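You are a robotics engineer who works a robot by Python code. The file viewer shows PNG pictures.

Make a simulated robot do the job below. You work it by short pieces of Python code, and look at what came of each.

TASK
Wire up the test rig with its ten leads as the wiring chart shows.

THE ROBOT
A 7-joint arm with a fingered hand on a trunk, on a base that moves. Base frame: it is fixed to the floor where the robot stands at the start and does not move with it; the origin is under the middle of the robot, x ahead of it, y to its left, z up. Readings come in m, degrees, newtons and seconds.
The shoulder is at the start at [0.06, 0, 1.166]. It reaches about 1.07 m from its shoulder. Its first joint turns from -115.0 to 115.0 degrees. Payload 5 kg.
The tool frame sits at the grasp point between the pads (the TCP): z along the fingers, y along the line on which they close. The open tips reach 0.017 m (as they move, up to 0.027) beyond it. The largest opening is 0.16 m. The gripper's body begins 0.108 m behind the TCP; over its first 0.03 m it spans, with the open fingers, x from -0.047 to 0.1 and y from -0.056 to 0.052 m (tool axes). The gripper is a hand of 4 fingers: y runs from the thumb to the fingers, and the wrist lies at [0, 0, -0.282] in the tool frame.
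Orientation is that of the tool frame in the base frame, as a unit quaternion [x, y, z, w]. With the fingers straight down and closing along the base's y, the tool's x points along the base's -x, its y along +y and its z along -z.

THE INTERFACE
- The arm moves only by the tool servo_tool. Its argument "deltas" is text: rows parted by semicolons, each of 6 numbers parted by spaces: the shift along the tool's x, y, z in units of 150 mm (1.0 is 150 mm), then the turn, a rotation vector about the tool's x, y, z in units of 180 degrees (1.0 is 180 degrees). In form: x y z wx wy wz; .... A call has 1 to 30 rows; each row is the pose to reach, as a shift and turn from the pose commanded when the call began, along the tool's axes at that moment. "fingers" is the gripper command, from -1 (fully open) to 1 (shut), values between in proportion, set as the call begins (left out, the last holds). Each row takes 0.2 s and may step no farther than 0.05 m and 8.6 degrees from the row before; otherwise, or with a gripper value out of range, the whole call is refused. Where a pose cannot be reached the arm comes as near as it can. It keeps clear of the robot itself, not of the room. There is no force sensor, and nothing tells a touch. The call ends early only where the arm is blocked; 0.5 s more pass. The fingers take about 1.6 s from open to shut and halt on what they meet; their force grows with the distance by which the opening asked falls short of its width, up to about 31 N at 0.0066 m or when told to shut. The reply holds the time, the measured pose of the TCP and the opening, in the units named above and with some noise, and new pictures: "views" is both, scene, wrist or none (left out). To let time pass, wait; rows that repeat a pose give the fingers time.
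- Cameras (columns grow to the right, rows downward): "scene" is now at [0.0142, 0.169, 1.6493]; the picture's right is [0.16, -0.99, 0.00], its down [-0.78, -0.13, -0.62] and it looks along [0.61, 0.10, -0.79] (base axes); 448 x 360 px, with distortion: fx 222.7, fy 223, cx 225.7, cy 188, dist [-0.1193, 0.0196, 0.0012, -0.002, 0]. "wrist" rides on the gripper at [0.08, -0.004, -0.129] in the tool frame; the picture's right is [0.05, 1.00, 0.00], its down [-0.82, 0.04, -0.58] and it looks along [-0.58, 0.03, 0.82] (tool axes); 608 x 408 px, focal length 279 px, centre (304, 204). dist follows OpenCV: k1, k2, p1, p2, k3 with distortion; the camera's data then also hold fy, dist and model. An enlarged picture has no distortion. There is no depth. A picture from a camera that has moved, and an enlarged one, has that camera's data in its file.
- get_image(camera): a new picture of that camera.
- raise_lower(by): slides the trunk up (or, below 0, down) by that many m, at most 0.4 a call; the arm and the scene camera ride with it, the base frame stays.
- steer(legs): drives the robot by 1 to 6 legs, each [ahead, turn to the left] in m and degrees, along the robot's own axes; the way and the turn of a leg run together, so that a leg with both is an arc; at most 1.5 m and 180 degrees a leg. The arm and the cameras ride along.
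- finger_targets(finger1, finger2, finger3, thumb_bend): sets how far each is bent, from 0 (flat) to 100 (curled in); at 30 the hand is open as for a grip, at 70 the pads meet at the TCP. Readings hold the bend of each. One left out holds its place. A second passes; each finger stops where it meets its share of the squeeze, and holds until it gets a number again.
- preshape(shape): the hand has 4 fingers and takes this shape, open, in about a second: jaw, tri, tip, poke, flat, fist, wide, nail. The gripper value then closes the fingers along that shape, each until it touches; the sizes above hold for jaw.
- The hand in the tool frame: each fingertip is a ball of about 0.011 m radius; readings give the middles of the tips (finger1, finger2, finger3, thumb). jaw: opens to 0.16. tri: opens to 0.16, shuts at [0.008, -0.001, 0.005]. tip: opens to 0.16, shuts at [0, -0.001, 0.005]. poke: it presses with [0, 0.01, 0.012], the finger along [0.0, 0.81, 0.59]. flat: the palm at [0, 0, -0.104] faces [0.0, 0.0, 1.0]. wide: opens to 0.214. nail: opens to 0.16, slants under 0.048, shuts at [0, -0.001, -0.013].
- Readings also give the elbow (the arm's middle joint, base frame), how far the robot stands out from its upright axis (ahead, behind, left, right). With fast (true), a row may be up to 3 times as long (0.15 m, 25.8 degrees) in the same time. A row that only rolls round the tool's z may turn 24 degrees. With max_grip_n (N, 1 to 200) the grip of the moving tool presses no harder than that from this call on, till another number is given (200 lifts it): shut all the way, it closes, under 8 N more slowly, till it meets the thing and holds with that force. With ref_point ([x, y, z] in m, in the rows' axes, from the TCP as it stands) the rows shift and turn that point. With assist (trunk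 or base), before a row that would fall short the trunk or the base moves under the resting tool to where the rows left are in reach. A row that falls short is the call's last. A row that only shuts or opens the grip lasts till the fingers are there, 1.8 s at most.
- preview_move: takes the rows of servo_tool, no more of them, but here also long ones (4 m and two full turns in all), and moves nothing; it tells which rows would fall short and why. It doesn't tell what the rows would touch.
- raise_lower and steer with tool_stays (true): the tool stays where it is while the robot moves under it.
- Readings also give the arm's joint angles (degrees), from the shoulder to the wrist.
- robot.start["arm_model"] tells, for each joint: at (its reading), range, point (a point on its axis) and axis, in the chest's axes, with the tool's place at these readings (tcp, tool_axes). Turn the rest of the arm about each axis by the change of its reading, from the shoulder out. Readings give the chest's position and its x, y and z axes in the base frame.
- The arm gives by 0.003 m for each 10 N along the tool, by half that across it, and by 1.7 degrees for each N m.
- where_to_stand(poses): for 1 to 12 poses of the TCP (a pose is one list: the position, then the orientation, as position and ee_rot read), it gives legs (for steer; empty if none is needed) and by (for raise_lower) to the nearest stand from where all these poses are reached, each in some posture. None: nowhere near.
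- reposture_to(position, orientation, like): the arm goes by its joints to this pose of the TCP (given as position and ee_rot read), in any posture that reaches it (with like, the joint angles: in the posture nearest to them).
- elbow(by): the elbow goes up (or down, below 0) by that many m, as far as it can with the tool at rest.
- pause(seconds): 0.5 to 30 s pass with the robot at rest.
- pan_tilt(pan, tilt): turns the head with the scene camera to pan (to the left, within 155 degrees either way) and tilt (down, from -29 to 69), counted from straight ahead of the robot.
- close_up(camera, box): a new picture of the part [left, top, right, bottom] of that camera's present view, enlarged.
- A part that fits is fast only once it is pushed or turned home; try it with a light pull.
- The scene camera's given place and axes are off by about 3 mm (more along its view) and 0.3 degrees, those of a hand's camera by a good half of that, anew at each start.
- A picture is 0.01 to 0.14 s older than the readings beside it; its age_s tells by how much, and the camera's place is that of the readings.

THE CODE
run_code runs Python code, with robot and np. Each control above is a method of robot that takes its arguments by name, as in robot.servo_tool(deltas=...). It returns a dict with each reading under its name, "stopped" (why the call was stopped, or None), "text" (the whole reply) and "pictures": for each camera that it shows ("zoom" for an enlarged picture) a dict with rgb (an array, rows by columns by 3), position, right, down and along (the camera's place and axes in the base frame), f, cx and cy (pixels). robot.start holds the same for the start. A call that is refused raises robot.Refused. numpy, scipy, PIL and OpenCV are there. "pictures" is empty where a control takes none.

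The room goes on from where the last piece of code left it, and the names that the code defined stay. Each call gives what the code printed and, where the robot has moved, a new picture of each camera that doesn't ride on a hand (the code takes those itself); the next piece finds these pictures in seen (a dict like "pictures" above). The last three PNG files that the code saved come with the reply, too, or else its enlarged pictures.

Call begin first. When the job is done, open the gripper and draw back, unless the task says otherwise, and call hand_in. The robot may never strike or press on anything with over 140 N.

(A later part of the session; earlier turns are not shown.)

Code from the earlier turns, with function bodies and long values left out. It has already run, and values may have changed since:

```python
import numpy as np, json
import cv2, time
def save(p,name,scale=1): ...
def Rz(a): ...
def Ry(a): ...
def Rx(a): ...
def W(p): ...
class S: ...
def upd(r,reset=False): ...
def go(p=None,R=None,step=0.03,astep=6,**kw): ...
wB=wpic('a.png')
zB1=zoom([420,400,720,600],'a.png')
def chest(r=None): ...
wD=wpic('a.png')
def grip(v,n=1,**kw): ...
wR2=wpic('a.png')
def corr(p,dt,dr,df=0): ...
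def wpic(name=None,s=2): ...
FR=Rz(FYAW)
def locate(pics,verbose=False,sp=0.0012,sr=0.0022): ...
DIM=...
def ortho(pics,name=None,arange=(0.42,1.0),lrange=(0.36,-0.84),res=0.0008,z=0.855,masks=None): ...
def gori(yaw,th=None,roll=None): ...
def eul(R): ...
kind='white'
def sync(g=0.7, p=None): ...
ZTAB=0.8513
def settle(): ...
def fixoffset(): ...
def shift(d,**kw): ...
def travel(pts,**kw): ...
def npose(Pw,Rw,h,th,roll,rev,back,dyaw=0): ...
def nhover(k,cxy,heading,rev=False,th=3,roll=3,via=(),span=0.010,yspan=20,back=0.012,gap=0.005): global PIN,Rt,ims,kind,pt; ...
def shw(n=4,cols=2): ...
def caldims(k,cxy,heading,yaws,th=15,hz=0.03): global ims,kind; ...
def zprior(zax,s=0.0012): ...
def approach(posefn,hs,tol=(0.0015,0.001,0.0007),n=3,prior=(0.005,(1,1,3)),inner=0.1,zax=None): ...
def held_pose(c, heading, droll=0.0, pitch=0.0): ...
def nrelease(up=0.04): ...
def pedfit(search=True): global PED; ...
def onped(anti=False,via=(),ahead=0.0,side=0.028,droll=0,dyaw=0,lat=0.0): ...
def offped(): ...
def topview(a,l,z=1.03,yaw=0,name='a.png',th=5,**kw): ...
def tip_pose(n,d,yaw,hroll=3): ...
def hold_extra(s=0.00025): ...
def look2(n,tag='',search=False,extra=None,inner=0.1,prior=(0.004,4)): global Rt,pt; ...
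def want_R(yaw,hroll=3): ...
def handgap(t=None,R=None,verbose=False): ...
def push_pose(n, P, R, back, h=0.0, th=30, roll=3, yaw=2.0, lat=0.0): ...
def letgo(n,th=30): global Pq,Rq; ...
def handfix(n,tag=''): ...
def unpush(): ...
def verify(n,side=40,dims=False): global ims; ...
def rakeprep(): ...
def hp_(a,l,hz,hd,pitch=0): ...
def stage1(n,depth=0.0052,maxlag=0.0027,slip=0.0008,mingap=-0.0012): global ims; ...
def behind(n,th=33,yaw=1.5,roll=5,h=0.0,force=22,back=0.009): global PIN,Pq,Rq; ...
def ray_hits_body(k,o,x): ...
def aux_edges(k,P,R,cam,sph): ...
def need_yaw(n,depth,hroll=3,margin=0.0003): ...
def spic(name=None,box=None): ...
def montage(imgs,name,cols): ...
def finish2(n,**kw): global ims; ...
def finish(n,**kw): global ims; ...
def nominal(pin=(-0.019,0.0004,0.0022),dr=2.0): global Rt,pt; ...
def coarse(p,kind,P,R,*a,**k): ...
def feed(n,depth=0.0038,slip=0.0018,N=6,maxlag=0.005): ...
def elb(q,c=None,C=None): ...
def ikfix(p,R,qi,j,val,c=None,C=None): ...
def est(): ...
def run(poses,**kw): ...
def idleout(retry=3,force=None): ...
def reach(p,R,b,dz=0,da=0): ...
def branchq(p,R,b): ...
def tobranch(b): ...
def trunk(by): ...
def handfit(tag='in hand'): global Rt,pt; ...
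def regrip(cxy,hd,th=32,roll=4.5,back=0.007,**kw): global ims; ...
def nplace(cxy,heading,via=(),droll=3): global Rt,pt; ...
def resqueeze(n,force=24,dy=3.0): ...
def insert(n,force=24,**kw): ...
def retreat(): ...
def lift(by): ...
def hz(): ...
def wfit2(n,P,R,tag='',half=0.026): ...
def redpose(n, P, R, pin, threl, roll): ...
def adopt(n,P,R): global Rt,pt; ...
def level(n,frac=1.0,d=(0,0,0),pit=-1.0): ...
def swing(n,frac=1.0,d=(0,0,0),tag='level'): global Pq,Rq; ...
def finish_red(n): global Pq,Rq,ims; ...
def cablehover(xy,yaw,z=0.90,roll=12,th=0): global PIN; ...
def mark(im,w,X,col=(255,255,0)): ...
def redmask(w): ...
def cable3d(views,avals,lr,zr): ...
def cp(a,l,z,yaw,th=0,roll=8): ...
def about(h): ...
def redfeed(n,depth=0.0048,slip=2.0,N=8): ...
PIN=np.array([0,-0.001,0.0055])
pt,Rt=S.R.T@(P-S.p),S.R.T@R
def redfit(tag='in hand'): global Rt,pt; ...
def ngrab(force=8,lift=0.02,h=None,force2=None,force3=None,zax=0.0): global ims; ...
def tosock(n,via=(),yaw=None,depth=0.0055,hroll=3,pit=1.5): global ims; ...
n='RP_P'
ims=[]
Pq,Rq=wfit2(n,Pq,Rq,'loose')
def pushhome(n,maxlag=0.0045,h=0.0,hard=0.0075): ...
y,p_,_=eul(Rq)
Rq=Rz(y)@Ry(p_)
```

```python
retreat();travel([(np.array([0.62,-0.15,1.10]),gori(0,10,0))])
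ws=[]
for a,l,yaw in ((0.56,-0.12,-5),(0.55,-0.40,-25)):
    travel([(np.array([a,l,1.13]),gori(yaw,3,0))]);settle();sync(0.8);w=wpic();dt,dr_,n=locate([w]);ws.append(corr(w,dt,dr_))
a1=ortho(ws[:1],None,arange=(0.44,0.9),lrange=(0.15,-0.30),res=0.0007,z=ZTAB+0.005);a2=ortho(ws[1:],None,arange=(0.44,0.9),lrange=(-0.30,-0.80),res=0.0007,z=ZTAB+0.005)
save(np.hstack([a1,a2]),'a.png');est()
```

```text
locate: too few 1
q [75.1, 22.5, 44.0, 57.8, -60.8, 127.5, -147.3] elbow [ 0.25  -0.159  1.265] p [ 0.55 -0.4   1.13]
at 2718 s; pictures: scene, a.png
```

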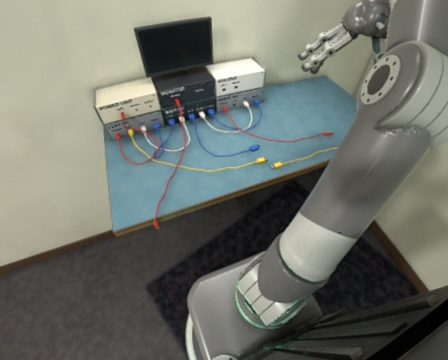

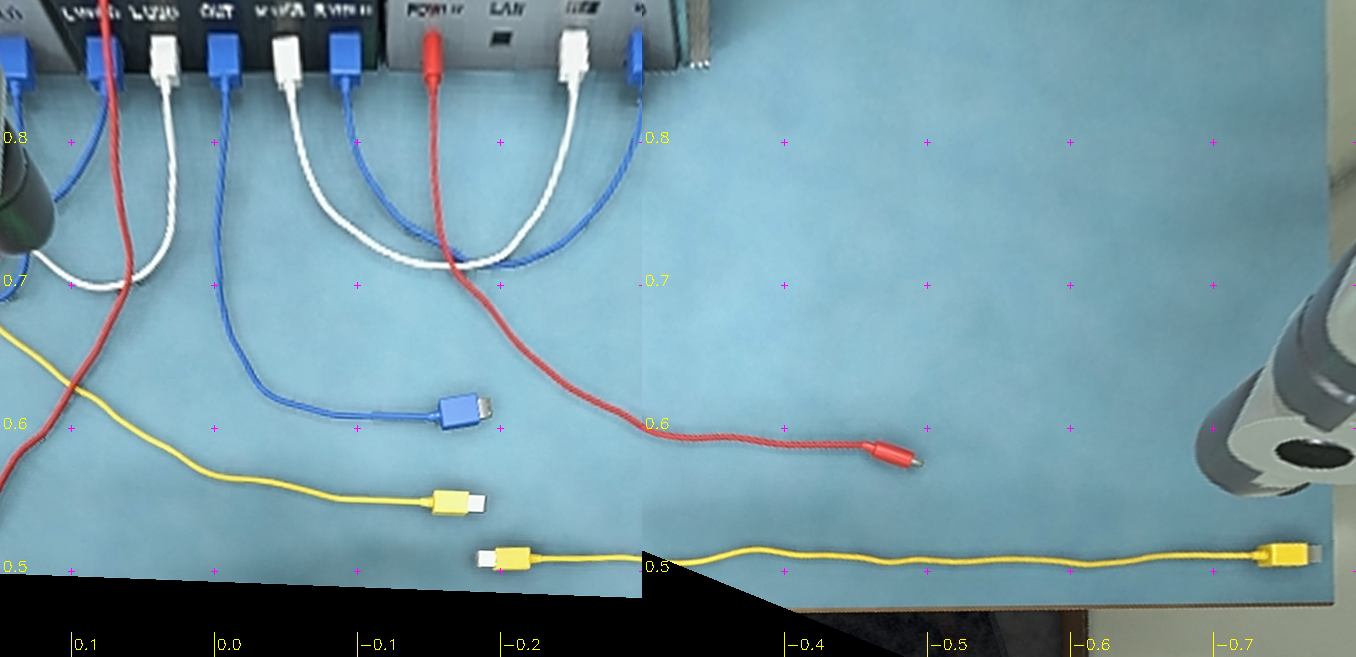

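```python
travel([(np.array([0.64,-0.15,1.10]),gori(0,10,0))])
r=robot.steer(legs=[[-0.055,0]]);upd(r,True);print(r['stopped'],W(np.array([*r['robot x, y, heading'][:2],0])),r['robot x, y, heading']);c0,C0=chest()
r=robot.elbow(by=0.1);upd(r,True);est()
travel([(np.array([0.63,-0.08,1.08]),gori(3,25,0))]);tobranch('B')
travel([(np.array([0.62,-0.12,1.06]),gori(25,20,0))])
nhover('yel',(0.508,-0.208),90,th=32,roll=4.5,back=0.007,via=[(np.array([0.55,-0.2,1.0]),gori(70,25,3))]);est();shw(1,1)
```

```text
None [6.11308421e-02 1.21226627e-05 0.00000000e+00] [0.0447, 0.0417, 43.8]
q [73.6, 4.6, 57.3, 82.9, -33.2, 103.0, -138.1] elbow [ 0.168 -0.043  1.303] p [ 0.588 -0.152  1.105]
q [18.2, -14.0, 0.3, 123.2, -133.7, -32.8, 49.4] elbow [0.066 0.017 1.307] p [ 0.65 -0.08  1.04]
seen at [ 0.5096 -0.2098  0.8576] ypr [90.3  0.3 -0. ] PIN [-14.8   3.5  35.9] f [-19.9  24.   47.1] th [-21.8 -19.6  45.4] inl 126/138 sd 0.3
q [36.1, 20.7, -7.9, 96.7, -123.0, -108.1, -13.6] elbow [ 0.259 -0.103  1.269] p [ 0.505 -0.212  0.893]
at 2738 s; pictures: scene, a.png
```

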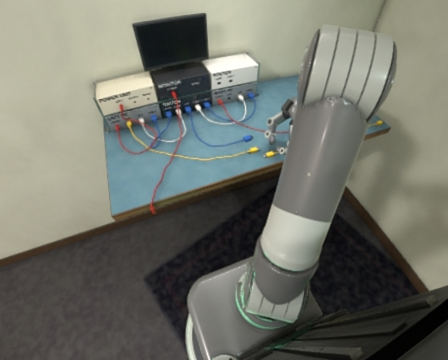

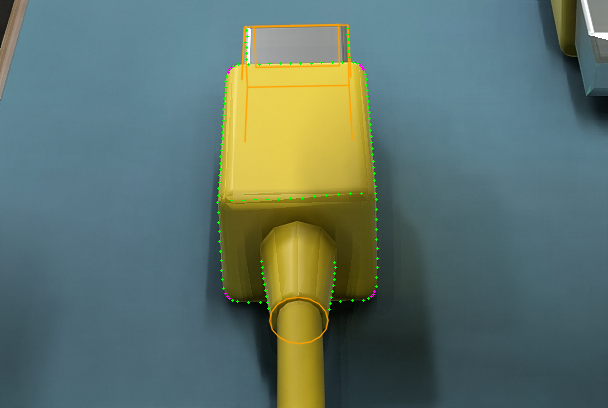

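```python
ngrab(force=8,force2=15,force3=22);g=ims[-1]
travel([hp_(0.52,-0.24,0.12,85),hp_(0.59,-0.27,0.22,60),hp_(0.70,-0.27,0.22,35),hp_(0.765,-0.25,0.20,15)],step=0.015,astep=4);est();a1=spic(box=[130,40,430,280])
tosock('RP_L',via=[hp_(0.775,-0.21,0.10,5)],yaw=2.5);est();montage([g,a1,ims[-1],S.w['rgb'][::2,::2]],'a.png',2)
```

```text
h 11.9 off [ 0.1 -0.5 -0.9] read [ 3.  -1.5 -1. ] ypr [100.6   0.7   2.6] z 6.1 inl 45/69
h 2.9 off [ 1.   0.4 -0.5] read [ 1.7  1.  -1.6] ypr [100.    2.5   3.7] z 5.9 inl 51/70
shut 0.0078 [[0.0001, 0.0123, -0.0122], [-0.0002, -0.0177, -0.0148]]
lifted at [ 0.5083 -0.2091  0.8769] ypr [99.7 -0.4  0.8] PIN [-17.3   0.    4.6] f [-22.5  13.1  13.5] th [-23.6 -16.4  13.7] inl 62/66 sd 0.6
[2.0, 73.0, 0.0, 59.0] [[0.0, 0.0129, -0.0105], [0.0002, -0.0165, -0.0131]]
q [19.5, 25.4, -18.9, 66.9, -119.1, -86.6, 59.6] elbow [ 0.306 -0.076  1.256] p [ 0.76  -0.25   1.055]
arrive tip [-10.13  -1.    -0.09] ypr [ 2.2 -3.3  0.6] PIN [-17.8   0.1   4.9] lag [ 3.2 -0.8 -1.7] gap 21.3 inl 66/68 sd 0.5 N 23
near tip [-6.37 -0.03  1.5 ] ypr [ 2.3 -1.4 -0. ] PIN [-17.8   0.1   4.9] lag [-0.4  0.   0.7] gap 16.0 inl 66/69 sd 0.5 N 23
h [4.6 4.9 4.9] yaw 2.5
q [8.1, 30.0, -19.9, 85.7, -128.1, -51.7, 54.7] elbow [ 0.341 -0.044  1.238] p [ 0.818 -0.198  0.878]
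at 2762 s; pictures: scene, a.png
```

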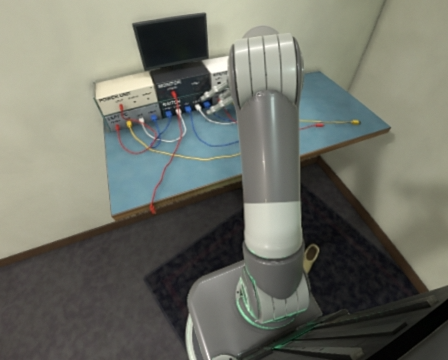

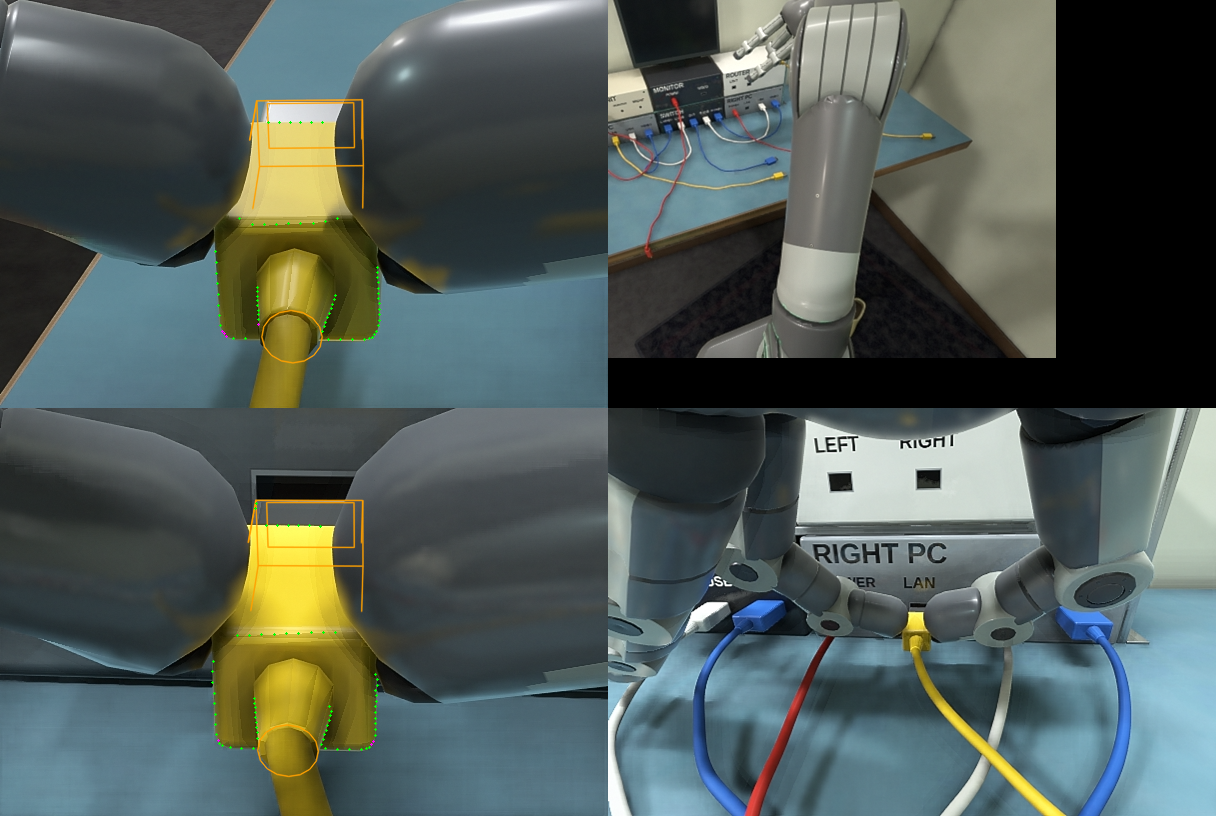

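```python
insert('RP_L');est()
```

```text
line tip [-2.58  1.97 -0.33] ypr [ 2.9 -1.3  0.2] PIN [-17.8   0.1   4.9] lag [ 0.5  1.9 -0.6] gap 13.2 inl 62/67 sd 0.3 N 21
line tip [-3.   -0.33  0.84] ypr [ 2.5 -1.7 -0.1] PIN [-17.8   0.1   4.8] lag [-0.  -0.3  0.5] gap 13.1 inl 65/67 sd 0.3 N 20
in0 tip [-1.51 -0.48 -0.21] ypr [ 2.4 -1.7 -0. ] PIN [-17.9   0.1   4.9] lag [-0.4 -0.3 -0.6] gap 11.6 inl 63/67 sd 0.4 N 20
in1 tip [ 0.48  0.35 -0.25] ypr [ 2.5 -1.6  0.2] PIN [-17.7   0.1   4.8] lag [-0.   0.1 -0.9] gap 9.3 inl 57/62 sd 0.4 N 20
in2 tip [ 1.59 -0.05 -0.46] ypr [ 2.6 -1.6  0.3] PIN [-17.7   0.1   4.8] lag [-0.1 -0.  -1.5] gap 8.3 inl 58/62 sd 0.4 N 20
in3 tip [ 2.   -0.07  0.44] ypr [ 2.7 -1.5  0.3] PIN [-17.6   0.1   4.7] lag [-0.9 -0.1 -0.5] gap 7.9 inl 57/62 sd 0.4 N 18
in4 tip [2.72 0.19 0.46] ypr [ 2.5 -1.5  0.1] PIN [-17.5   0.1   4.7] lag [-1.4  0.2 -0.5] gap 7.0 inl 59/62 sd 0.4 N 18
in5 tip [3.82 0.27 0.4 ] ypr [ 2.8 -1.2  0.5] PIN [-17.6   0.1   4.7] lag [-1.6  0.2 -0.4] gap 6.1 inl 56/62 sd 0.5 N 18
in6 tip [4.43 0.22 0.44] ypr [ 2.6 -0.9  0.4] PIN [-17.4   0.1   4.6] lag [-2.1  0.2 -0.3] gap 5.2 inl 60/62 sd 0.5 N 18
deep enough
stage 1 True
let go tip [3.99 0.21 0.4 ] ypr [ 4.7 -1.8 -0.1] PIN [-16.7   1.2   5. ] lag [-0.1  0.1 -0.2] f3 5.9 inl 124/132 sd 0.2 N 20
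behind tip [4.19 0.28 0.4 ] ypr [ 4.7 -1.8 -0. ] PIN [-34.1   0.8  11.5] lag [ 0.2  0.  -0.9] f3 27.9 inl 105/115 sd 0.4 N 26
placed PIN [-42.1  -3.8   0.7] lag [-0.9 -0.3  1.7] gap 20.2 [[0.0009, 0.019, 0.006], [-0.0002, -0.0196, 0.0035]]
start PIN [-42.3  -3.8  -0.4] lag [-1.1 -0.7  2.4] gap 18.2 [[0.0004, 0.0103, 0.007], [0.0003, -0.0121, 0.0041]]
l0 PIN [-42.3  -2.1  -0.4] lag [-1.5 -1.   2.1] gap 18.2 [[0.0004, 0.0103, 0.007], [0.0003, -0.0121, 0.0041]]
l1 PIN [-42.4   0.   -0.3] lag [-2.  -0.4  1.9] gap 18.1 [[0.0004, 0.0103, 0.007], [0.0003, -0.0121, 0.0041]]
p0 PIN [-39.7  -0.3  -0.3] lag [-1.4 -0.7  1.7] gap 15.6 [[0.0002, 0.0108, 0.0059], [0.0003, -0.0121, 0.0041]]
p1 PIN [-38.9  -0.9  -0.7] lag [-2.6 -1.4  1.2] gap 14.8 [[0.0002, 0.0108, 0.0059], [0.0003, -0.0121, 0.0041]]
p2 PIN [-38.2  -1.   -0.6] lag [-3.8 -1.9  1. ] gap 16.1 [[0.0002, 0.0108, 0.0059], [0.0003, -0.0121, 0.0041]]
p3 PIN [-36.8  -0.9   0.5] lag [-4.4 -2.3  1.8] gap 16.0 [[0.0002, 0.0108, 0.0059], [0.0003, -0.0121, 0.0041]]
p4 PIN [-36.2   0.   -0.3] lag [-5.8 -1.9  1.2] gap 15.3 [[0.0002, 0.0108, 0.0059], [0.0003, -0.0121, 0.0041]]
p5 PIN [-32.5  -0.3   0.3] lag [-4.1 -2.2  1.6] gap 11.7 [[0.0002, 0.0108, 0.0059], [0.0003, -0.0121, 0.0041]]
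p6 PIN [-32.1  -0.4   0.2] lag [-5.8 -2.5  1.7] gap 11.3 [[0.0002, 0.0108, 0.0059], [0.0003, -0.0121, 0.0041]]
bottomed
locate n 27 rms 0.8 [0.14 0.21 0.4 ] [-0.03 -0.22 -0.01]
RP_L shoulder [0.86 0.38 0.03] [ 0.2 -0.7 -0.3] {'n': 120, 'inl': 105, 'rms': 0.045, 'sd': 0.44}
DONE 15
q [9.0, 27.7, -19.2, 87.3, -126.9, -51.3, 55.5] elbow [ 0.331 -0.043  1.243] p [ 0.812 -0.198  0.897]
at 2799 s; pictures: scene, a.png
```

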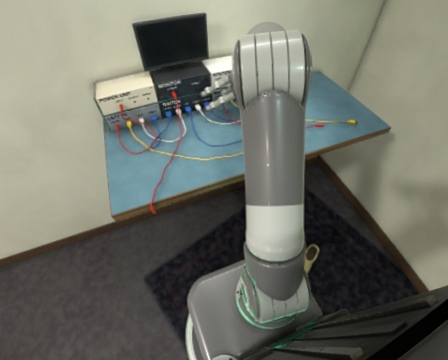

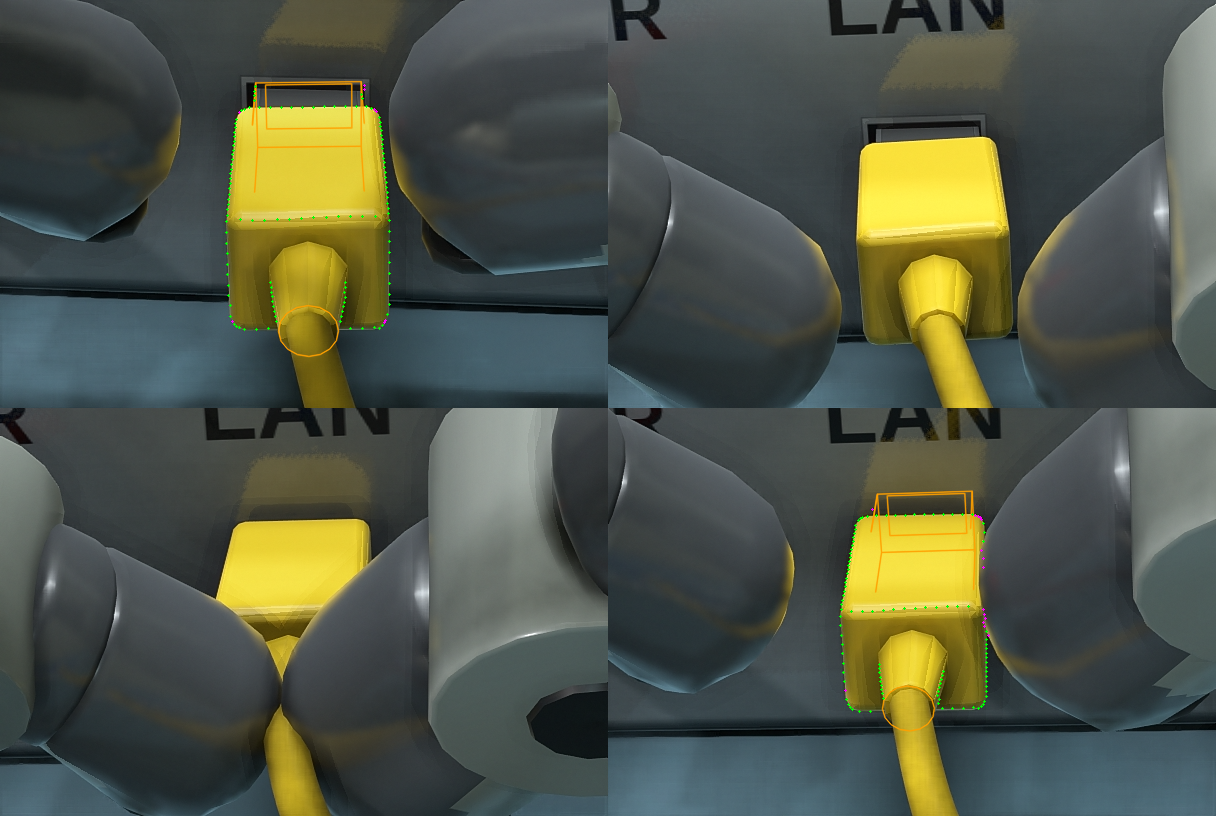

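```python
retreat();travel([(np.array([0.63,-0.10,1.08]),gori(5,25,0))]);tobranch('A');travel([(np.array([0.62,-0.08,1.10]),gori(0,10,0))])
import os,glob
fs=sorted(glob.glob('*.png'),key=os.path.getmtime);print(os.getcwd(),len(fs));print(fs[:150])
```

```text
q [17.0, -14.1, -0.6, 123.1, 28.8, 32.7, -146.8] elbow [0.065 0.016 1.306] p [ 0.65 -0.08  1.04]
/workdir/runs/start0 5
['c.png', 'z.png', 'w.png', 'b.png', 'a.png']
at 2812 s; pictures: scene
```

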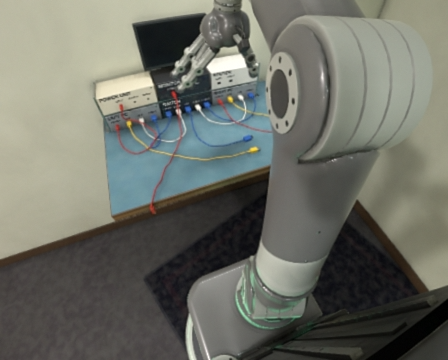

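```python
found=[]
def look_in(name,v,d=0):
    if isinstance(v,dict):
        if 'rgb' in v and 'position' in v: found.append((name,v))
        elif d<3:
            for k,x in list(v.items())[:40]: look_in(name+'.'+str(k),x,d+1)
    elif isinstance(v,(list,tuple)) and d<2 and len(v)<40:
        for i,x in enumerate(v): look_in(name+'[%d]'%i,x,d+1)
for k,v in list(globals().items()):
    if not k.startswith('_') and k not in('found','robot','seen'): look_in(k,v)
look_in('start',robot.start)
print(len(found));print([(n,np.round(p['position'],2).tolist()) for n,p in found][:120])
th=[]
for n,p in found[:60]:
    t=cv2.resize(p['rgb'],(200,134));cv2.putText(t,n[:22],(2,12),0,0.4,(255,255,0),1);th.append(t)
montage(th,'a.png',7)
```

```text
87
[('s0', [0.01, 0.17, 1.65]), ('w0', [0.42, -0.18, 1.33]), ('s1', [-0.08, 0.12, 1.65]), ('w1', [0.52, 0.18, 1.06]), ('s0W', [0.13, 0.11, 1.65]), ('s1W', [0.02, 0.14, 1.65]), ('w0W', [0.18, -0.42, 1.33]), ('w1W', [0.42, -0.2, 1.34]), ('wA', [0.42, -0.2, 1.34]), ('wB', [0.44, -0.47, 1.3]), ('zB1', [0.44, -0.47, 1.3]), ('zB2', [0.44, -0.47, 1.3]), ('sL', [-0.05, 0.24, 1.67]), ('sL2', [-0.13, 0.2, 1.67]), ('sL3', [-0.09, 0.08, 1.67]), ('wC', [0.4, 0.02, 1.46]), ('wF', [0.37, -0.26, 1.45]), ('wD', [0.84, 0.06, 1.29]), ('w_a', [0.79, 0.06, 1.2]), ('sa', [0.12, 0.14, 1.84]), ('w_b', [0.79, 0.06, 1.2]), ('sb', [0.12, 0.14, 1.84]), ('sR', [-0.14, -0.02, 1.85]), ('wR', [-0.2, 0.53, 1.4]), ('sR2', [-0.24, 0.37, 1.84]), ('wR2', [-0.29, 0.89, 1.39]), ('wE', [0.45, -0.03, 1.16]), ('wM', [0.62, -0.03, 1.01]), ('CAL[0].w', [0.63, 0.17, 1.0]), ('CAL[0].z', [0.63, 0.17, 1.0]), ('CAL[1].w', [0.57, 0.05, 1.03]), ('CAL[1].z', [0.57, 0.05, 1.03]), ('CAL[2].w', [0.63, 0.07, 0.99]), ('CAL[2].z', [0.63, 0.07, 0.99]), ('CAL[3].w', [0.64, -0.04, 0.98]), ('CAL[3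].z', [0.64, -0.04, 0.98]), ('CAL[4].w', [0.64, -0.0, 1.13]), ('CAL[4].z', [0.64, -0.0, 1.13]), ('CAL[5].w', [0.63, -0.13, 0.99]), ('CAL[5].z', [0.63, -0.13, 0.99]), ('CAL[6].w', [0.57, -0.11, 1.02]), ('CAL[6].z', [0.57, -0.11, 1.02]), ('CAL[7].w', [0.63, -0.23, 1.0]), ('CAL[7].z', [0.63, -0.23, 1.0]), ('CAL[8].w', [0.61, -0.16, 1.02]), ('CAL[8].z', [0.61, -0.16, 1.02]), ('CAL[9].w', [0.61, 0.1, 1.03]), ('CAL[9].z', [0.61, 0.1, 1.03]), ('wT', [0.61, -0.21, 1.15]), ('ZT.red', [0.61, -0.21, 1.15]), ('ZT.blue', [0.61, -0.21, 1.15]), ('ZT.yel', [0.61, -0.21, 1.15]), ('ZT.white', [0.61, -0.21, 1.15]), ('wS', [0.38, -0.19, 0.98]), ('ZS.red', [0.38, -0.19, 0.98]), ('ZS.blue', [0.38, -0.19, 0.98]), ('ZS.yel', [0.38, -0.19, 0.98]), ('ZS.white', [0.38, -0.19, 0.98]), ('w', [0.47, -0.37, 1.25]), ('wt', [0.08, -0.0, -0.13]), ('zz', [0.63, -0.5, 1.02]), ('hc', [0.07, 0.14, 1.39]), ('wO', [0.43, -0.18, 1.34]), ('zt', [0.08, -0.0, -0.13]), ('wc', [0.67, 0.26, 0.97]), ('views[0]', [0.67, 0.06, 0.97]), ('views[1]', [0.71, -0.11, 1.0]), ('w2', [0.51, 0.29, 1.06]), ('REC[0].z', [0.7, 0.03, 0.94]), ('REC[0].w', [0.7, 0.03, 0.94]), ('REC[1].z', [0.7, 0.03, 0.94]), ('REC[1].w', [0.7, 0.03, 0.94]), ('REC[2].z', [0.7, 0.03, 0.94]), ('REC[2].w', [0.7, 0.03, 0.94]), ('REC[3].z', [0.69, 0.03, 0.94]), ('REC[3].w', [0.69, 0.03, 0.94]), ('REC[4].z', [0.69, 0.03, 0.94]), ('REC[4].w', [0.69, 0.03, 0.94]), ('REC[5].z', [0.7, 0.03, 0.94]), ('REC[5].w', [0.7, 0.03, 0.94]), ('V_blue[0]', [0.68, 0.03, 0.95]), ('V_blue[1]', [0.68, -0.11, 0.98]), ('w3', [0.58, 0.27, 1.06]), ('ws[0]', [0.47, -0.12, 1.25]), ('ws[1]', [0.47, -0.37, 1.25]), ('start.pictures.scene', [0.01, 0.17, 1.65]), ('start.pictures.wrist', [0.42, -0.18, 1.33])]
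at 2812 s; pictures: a.png
```

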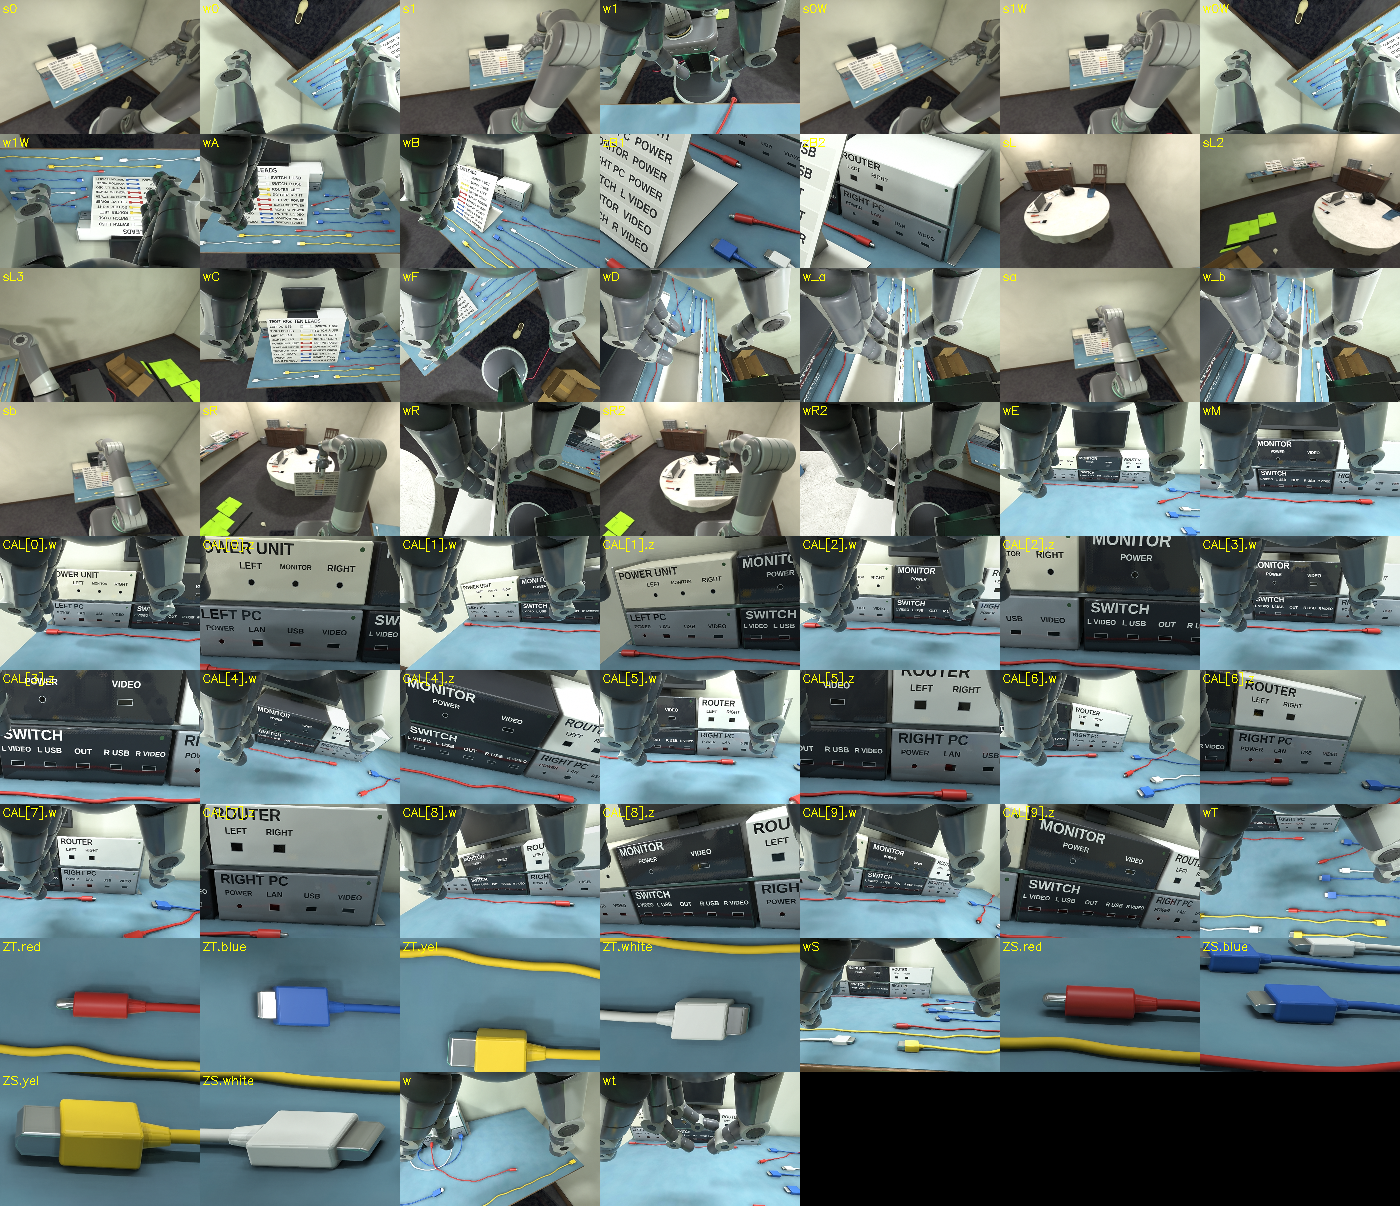

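```python
montage([cv2.resize(p['rgb'],(760,510)) for p in (zB1,wB,wD,wR2)],'a.png',2)
```

```text
at 2812 s; pictures: a.png
```

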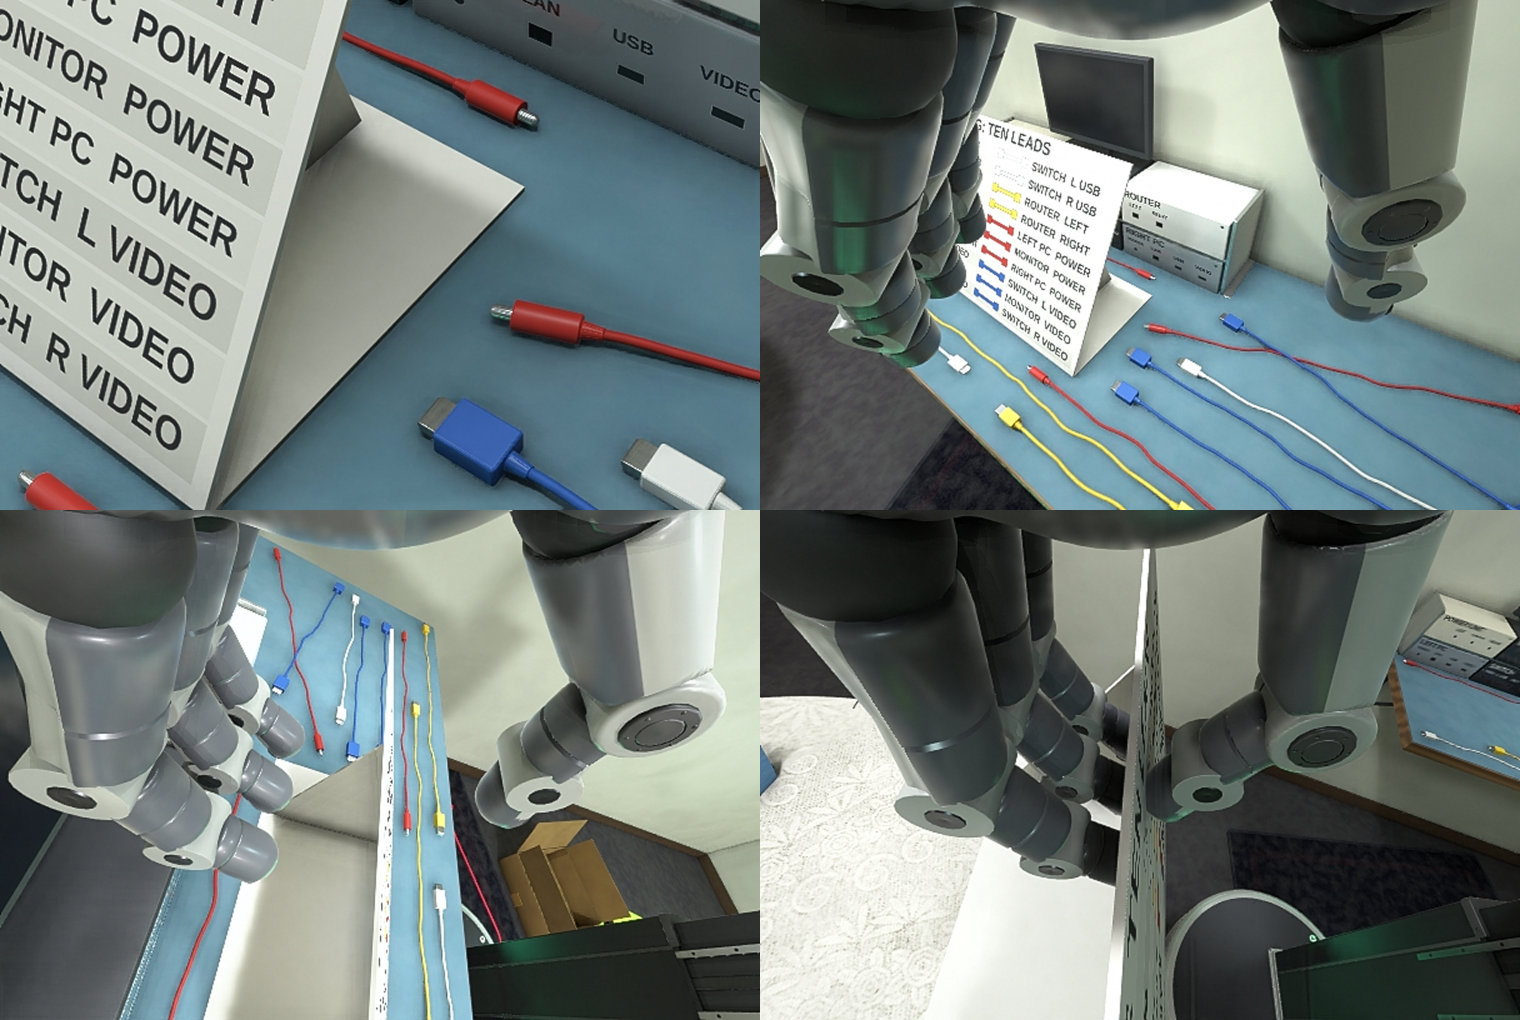

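```python
S.nosearch=False
nhover('blue',(0.612,-0.172),-81,th=32,roll=4.5,back=0.007,via=[(np.array([0.60,-0.12,1.02]),gori(-50,25,3))]);est();shw(1,1)
```

```text
seen at [ 0.6128 -0.1712  0.856 ] ypr [-81.1  -0.3  -0. ] PIN [-16.8  -1.1  37.3] f [-22.3  21.7  49. ] th [-23.9 -25.8  47.1] inl 132/145 sd 0.2
q [19.0, 8.7, 17.0, 113.6, -59.4, 64.5, -3.1] elbow [ 0.215 -0.02   1.296] p [ 0.612 -0.168  0.893]
at 2817 s; pictures: scene, a.png
```

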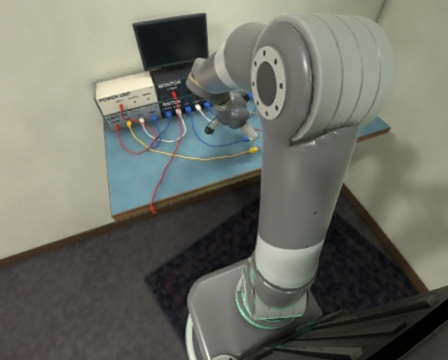

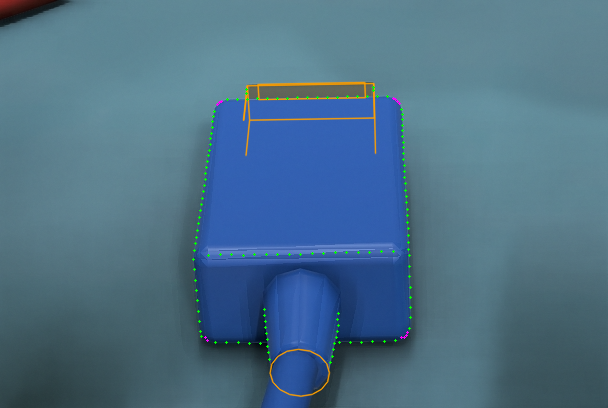

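```python
ngrab(force=8,force2=15,force3=22);g=ims[-1]
travel([hp_(0.635,-0.165,0.06,-65),hp_(0.69,-0.12,0.11,-30),hp_(0.75,-0.07,0.125,0)],step=0.012,astep=4)
tosock('M_V',yaw=2.5);est();montage([g,ims[-1],S.w['rgb'][::2,::2]],'a.png',2)
```

```text
h 11.1 off [-1.3  1.7 -0.8] read [ 1.7  2.3 -0.8] ypr [-81.2  -0.1  -0.3] z 4.7 inl 131/141
h 2.1 off [-1.2 -0.1  2.3] read [2.6 2.6 0.3] ypr [-81.4   0.1   0.1] z 3.4 inl 133/141
h 2.1 off [-0.2 -1.2 -2.2] read [ 0.9  2.  -1.2] ypr [-81.3  -0.5  -0.3] z 4.1 inl 129/140
h 2.1 off [-0.1  0.8 -0.2] read [ 0.5  1.  -1. ] ypr [-81.4  -0.3  -0.6] z 4.5 inl 128/140
shut 0.0112 [[0.0008, 0.0151, -0.0115], [-0.0004, -0.0201, -0.0144]]
lifted at [ 0.6122 -0.174   0.8756] ypr [-83.7  -0.6  -0.7] PIN [-19.5   0.3   3.1] f [-25.6  14.9  13.1] th [-25.2 -20.9  12. ] inl 77/83 sd 0.4
[1.0, 72.0, 0.0, 57.0] [[0.0002, 0.0149, -0.0111], [0.0, -0.0208, -0.0136]]
arrive tip [-15.77   1.74  -0.27] ypr [ 2.5 -2.1  0.6] PIN [-19.2   0.3   3.2] lag [-1.5  1.7 -1.4] gap 25.5 inl 79/85 sd 0.5 N 38
near tip [-5.02  0.    0.62] ypr [ 2.3 -2.1  0. ] PIN [-19.5   0.3   3.4] lag [ 0.7  0.1 -0.2] gap 14.8 inl 81/84 sd 0.4 N 35
h [3.1 3.2 3.4] yaw 2.5
q [28.8, 21.8, 24.5, 88.0, -8.9, 47.6, -116.3] elbow [ 0.286 -0.072  1.265] p [ 0.819 -0.058  0.955]
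at 2839 s; pictures: scene, a.png
```

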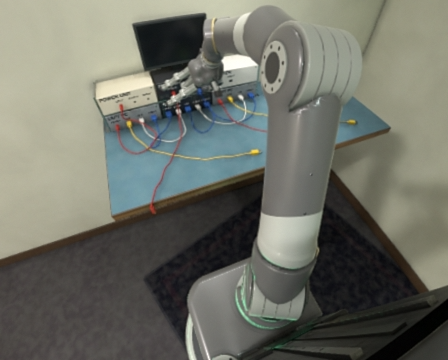

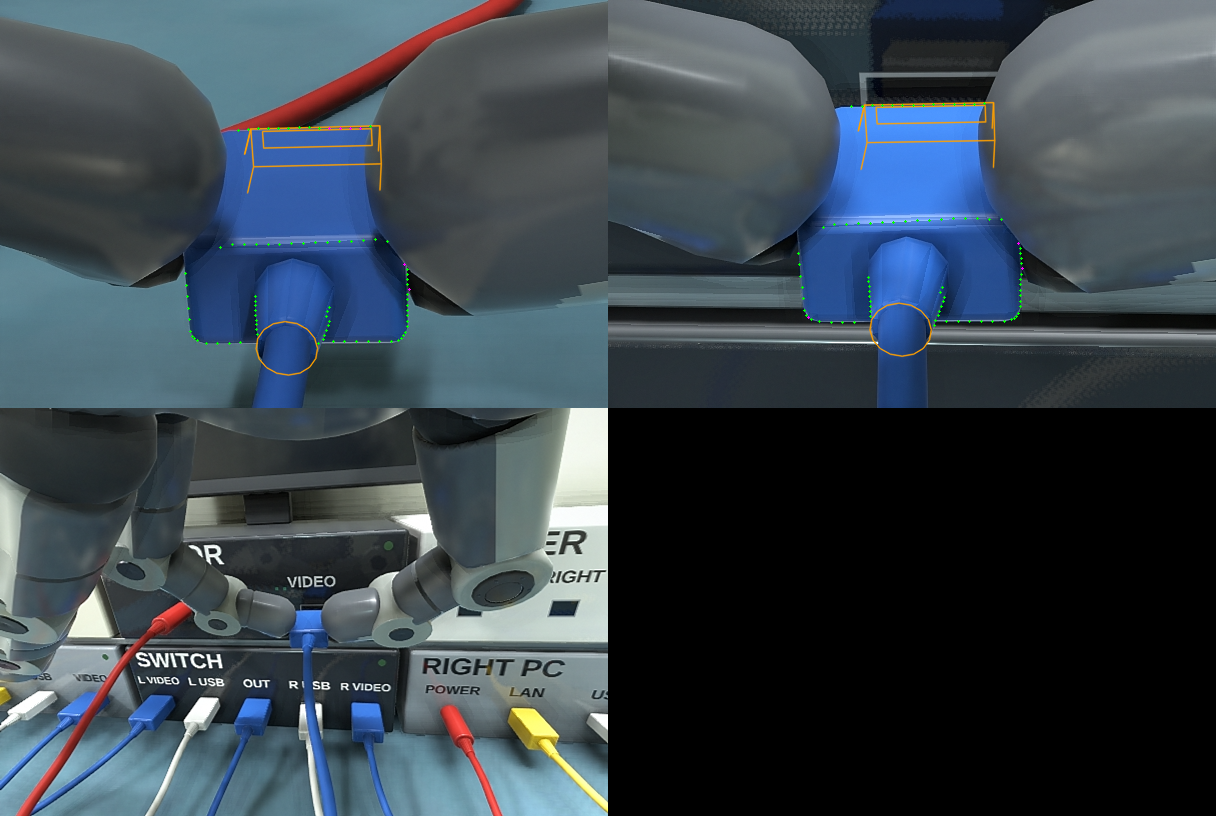

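```python
insert('M_V');est()
```

```text
line tip [-3.07  0.17  1.23] ypr [ 2.4 -1.5 -0.3] PIN [-19.3   0.3   3.2] lag [0.1 0.2 0.8] gap 12.2 inl 79/84 sd 0.3 N 35
line tip [-3.06  0.56 -0.24] ypr [ 2.9 -1.1 -0. ] PIN [-19.4   0.3   3.3] lag [-0.2  0.5 -0.4] gap 13.1 inl 82/84 sd 0.3 N 35
in0 tip [-0.54 -0.46 -0.43] ypr [ 2.8 -1.1 -0.2] PIN [-19.4   0.3   3.3] lag [ 0.7 -0.6 -0.5] gap 10.6 inl 79/83 sd 0.4 N 35
in1 tip [ 0.08 -0.09  0.75] ypr [ 3.  -1.7  0.4] PIN [-18.9   0.3   3.1] lag [ 0.6 -0.6 -0.3] gap 9.4 inl 77/85 sd 0.4 N 35
in2 tip [ 1.72 -0.12  0.57] ypr [ 2.9 -1.2  0.4] PIN [-19.1   0.3   3. ] lag [ 0.9 -0.7  0.1] gap 7.9 inl 73/84 sd 0.4 N 35
in3 tip [ 1.95 -0.12  0.55] ypr [ 2.6 -1.8  0.2] PIN [-19.2   0.3   3. ] lag [-0.3 -0.6 -0.2] gap 7.8 inl 72/84 sd 0.4 N 35
in4 tip [ 2.54 -0.19  0.62] ypr [ 3.1 -0.6  0.5] PIN [-18.5   0.3   2.9] lag [-0.3 -0.9  0.4] gap 6.5 inl 73/85 sd 0.4 N 36
slides
stage 1 False
squeezed tip [ 2.38 -0.24  1.26] ypr [ 3.9 -1.6  1.1] PIN [-16.9   0.3   3.3] lag [ 1.1 -0.7  1. ] gap 6.1 inl 82/88 sd 0.4 N 34
more tip [ 2.34 -0.27  1.28] ypr [ 3.8 -1.7  1.2] PIN [-16.9   0.4   3.3] lag [-0.1 -0.6  0.9] gap 6.0 inl 81/87 sd 0.4 N 34
more tip [ 2.28 -0.19  1.29] ypr [ 3.8 -1.6  1.2] PIN [-16.8   0.4   3.3] lag [-1.3 -0.5  0.9] gap 5.8 inl 82/87 sd 0.4 N 34
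more tip [ 2.68 -0.11  0.76] ypr [ 3.9 -0.3  1.2] PIN [-16.8   0.3   3.3] lag [-2.  -0.6  1.1] gap 5.4 inl 82/89 sd 0.4 N 33
more tip [ 2.87 -0.08  0.81] ypr [ 4.  -0.2  1.2] PIN [-16.7   0.3   3.3] lag [-3.  -0.6  1.1] gap 5.1 inl 83/89 sd 0.4 N 33
more tip [ 3.75 -0.26  0.81] ypr [4.  0.4 1.2] PIN [-16.2   0.3   3.4] lag [-2.8 -0.8  1.4] gap 3.9 inl 76/88 sd 0.4 N 34
more tip [ 3.87 -0.27  0.78] ypr [4.  0.7 1.2] PIN [-16.3   0.3   3.4] lag [-3.8 -0.8  1.6] gap 3.7 inl 78/88 sd 0.4 N 34
let go tip [4.79 0.34 0.44] ypr [5.1 0.1 1.6] PIN [-16.   -0.2   3.9] lag [ 0.9 -0.5  0.4] f3 -0.1 inl 131/140 sd 0.2 N 32
behind tip [5.22 0.41 0.4 ] ypr [ 4.9 -0.3  1.7] PIN [-37.8   1.5  12.2] lag [-0.   0.3 -0. ] f3 26.4 inl 106/113 sd 0.3 N 40
placed PIN [-40.5  -3.4  -0.3] lag [-1.5  0.  -0.5] gap 18.9 [[-0.0007, 0.0179, 0.0054], [0.0001, -0.0206, 0.0046]]
start PIN [-40.5  -4.   -0.2] lag [-1.4 -0.6 -0.4] gap 17.5 [[-0.0001, 0.011, 0.0058], [-0.0008, -0.0125, 0.004]]
l0 PIN [-40.2  -2.   -0.1] lag [-1.6 -0.6 -0.4] gap 17.2 [[-0.0001, 0.011, 0.0058], [-0.0008, -0.0125, 0.004]]
p0 PIN [-39.7  -0.9   0.4] lag [-3.  -0.5  0. ] gap 16.5 [[-0.0001, 0.011, 0.0058], [-0.0008, -0.0125, 0.004]]
p1 PIN [-37.6  -0.1  -0.7] lag [-2.9 -0.1 -0.9] gap 15.9 [[-0.0001, 0.011, 0.0058], [-0.0008, -0.0125, 0.004]]
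p2 PIN [-36.1  -0.1  -0.3] lag [-3.5 -0.2 -0.8] gap 14.5 [[-0.0001, 0.011, 0.0058], [-0.0008, -0.0125, 0.004]]
p3 PIN [-35.3  -0.4   0.6] lag [-4.7 -0.5 -0.1] gap 13.4 [[-0.0001, 0.011, 0.0058], [-0.0008, -0.0125, 0.004]]
p4 PIN [-35.   -0.5   0.5] lag [-6.4 -0.8  0.2] gap 13.0 [[-0.0001, 0.011, 0.0058], [-0.0008, -0.0125, 0.004]]
bottomed
locate n 38 rms 0.61 [-0.35  1.04 -1.63] [0.02 0.   0.02]
M_V shoulder [0.85 0.45 0.21] [-0.4  0.1 -0.5] {'n': 116, 'inl': 105, 'rms': 0.038, 'sd': 0.38}
DONE 16
q [28.5, 18.5, 23.7, 89.6, -8.9, 47.9, -112.7] elbow [ 0.268 -0.059  1.277] p [ 0.808 -0.059  0.975]
at 2880 s; pictures: scene, a.png
```

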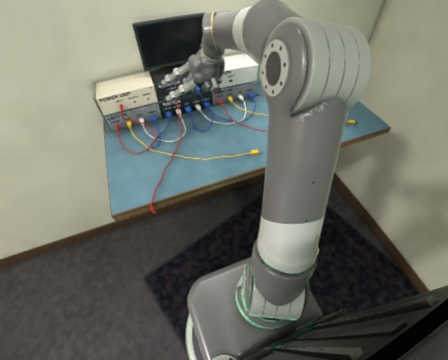

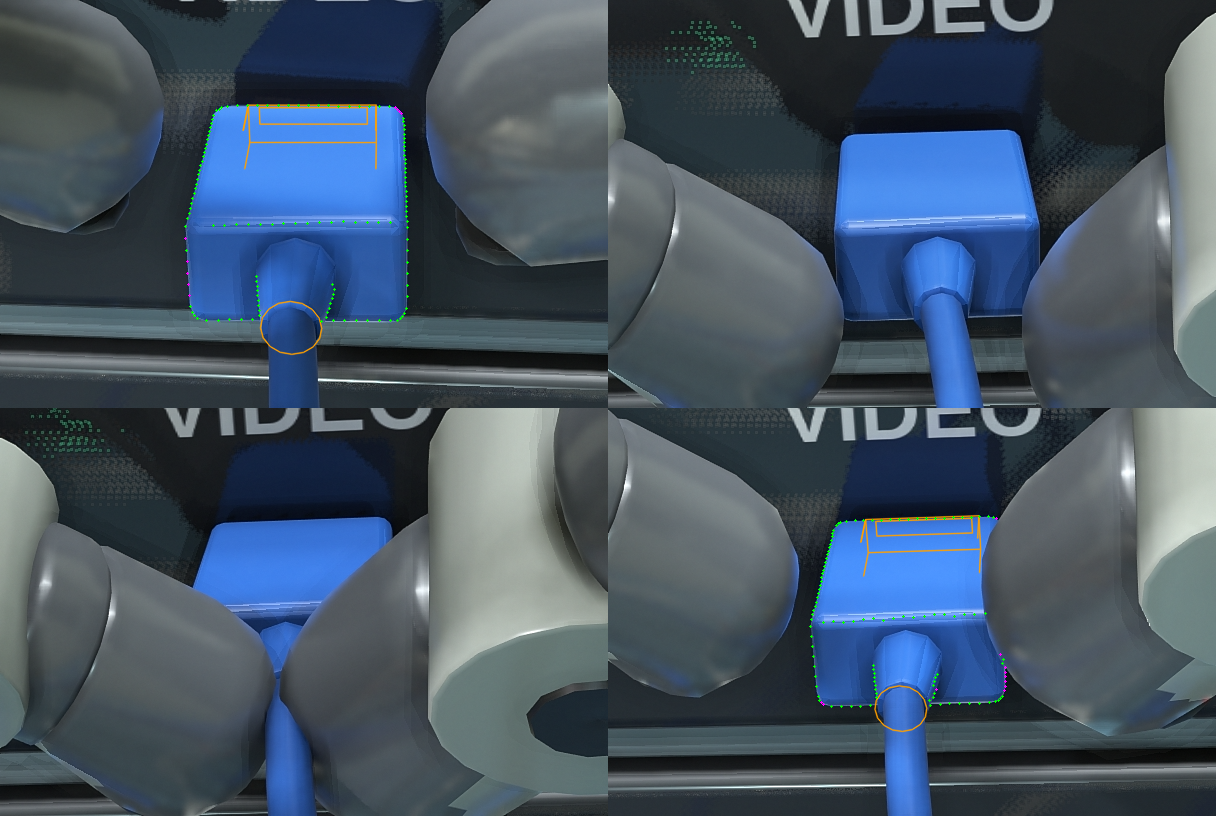

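```python
retreat()
nhover('yel',(0.548,-0.166),-91,th=32,roll=4.5,back=0.007,via=[(np.array([0.62,-0.12,1.06]),gori(-45,25,3)),(np.array([0.56,-0.15,1.0]),gori(-85,30,4))]);est();save(ims[-1],'b.png')
ngrab(force=8,force2=15,force3=22);g=ims[-1]
travel([hp_(0.57,-0.16,0.06,-80),hp_(0.64,-0.16,0.14,-50),hp_(0.71,-0.16,0.17,-20),hp_(0.76,-0.155,0.15,0)],step=0.012,astep=4);a1=spic(box=[70,40,330,248])
tosock('R_L',yaw=2.5);est();montage([g,a1,ims[-1],S.w['rgb'][::2,::2]],'a.png',2)
```

```text
seen at [ 0.5377 -0.1636  0.8574] ypr [-99.3  -0.4  -0.2] PIN [-16.2  10.5  34.1] f [-24.8  29.3  45.5] th [-19.2 -12.9  42.2] inl 120/130 sd 0.4
q [29.8, 4.1, 28.8, 119.6, -59.6, 70.2, 4.0] elbow [ 0.185 -0.015  1.304] p [ 0.55  -0.161  0.891]
h 11.9 off [ 0.8 -1.9 -0.2] read [-0.3 -0.7 -0.4] ypr [-99.3  -0.1  -0.6] z 5.8 inl 126/132
h 2.9 off [-0.2  0.9  0.2] read [ 0.5  0.1 -1.7] ypr [-99.2   0.1  -0.4] z 4.3 inl 124/134
shut 0.0073 [[-0.0007, 0.0126, -0.0115], [0.0004, -0.0183, -0.0135]]
stuck [0.0, 73.0, 5.0, 59.0]
lifted at [ 0.5391 -0.1643  0.8763] ypr [-100.6   -1.     1.6] PIN [-17.8   0.3   4.2] f [-23.3  13.7  13.2] th [-22.6 -17.5  13.3] inl 73/77 sd 0.5
[0.0, 73.0, 0.0, 59.0] [[0.0002, 0.0132, -0.0108], [-0.0007, -0.018, -0.0122]]
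arrive tip [-14.83  -0.62   4.59] ypr [ 2.1 -4.1  0.5] PIN [-17.7   0.2   4.1] lag [-0.8 -0.6  2.3] gap 24.9 inl 69/75 sd 0.6 N 40
near tip [-7.27  0.29  1.16] ypr [ 2.5 -1.8 -0.1] PIN [-17.7   0.2   4.1] lag [-1.3  0.3  0.3] gap 16.4 inl 64/69 sd 0.5 N 39
h [4.2 4.1 4.1] yaw 2.5
q [37.0, 25.6, 26.6, 81.9, -13.8, 54.3, -123.4] elbow [ 0.296 -0.105  1.254] p [ 0.818 -0.154  0.956]
at 2913 s; pictures: scene, b.png, a.png
```

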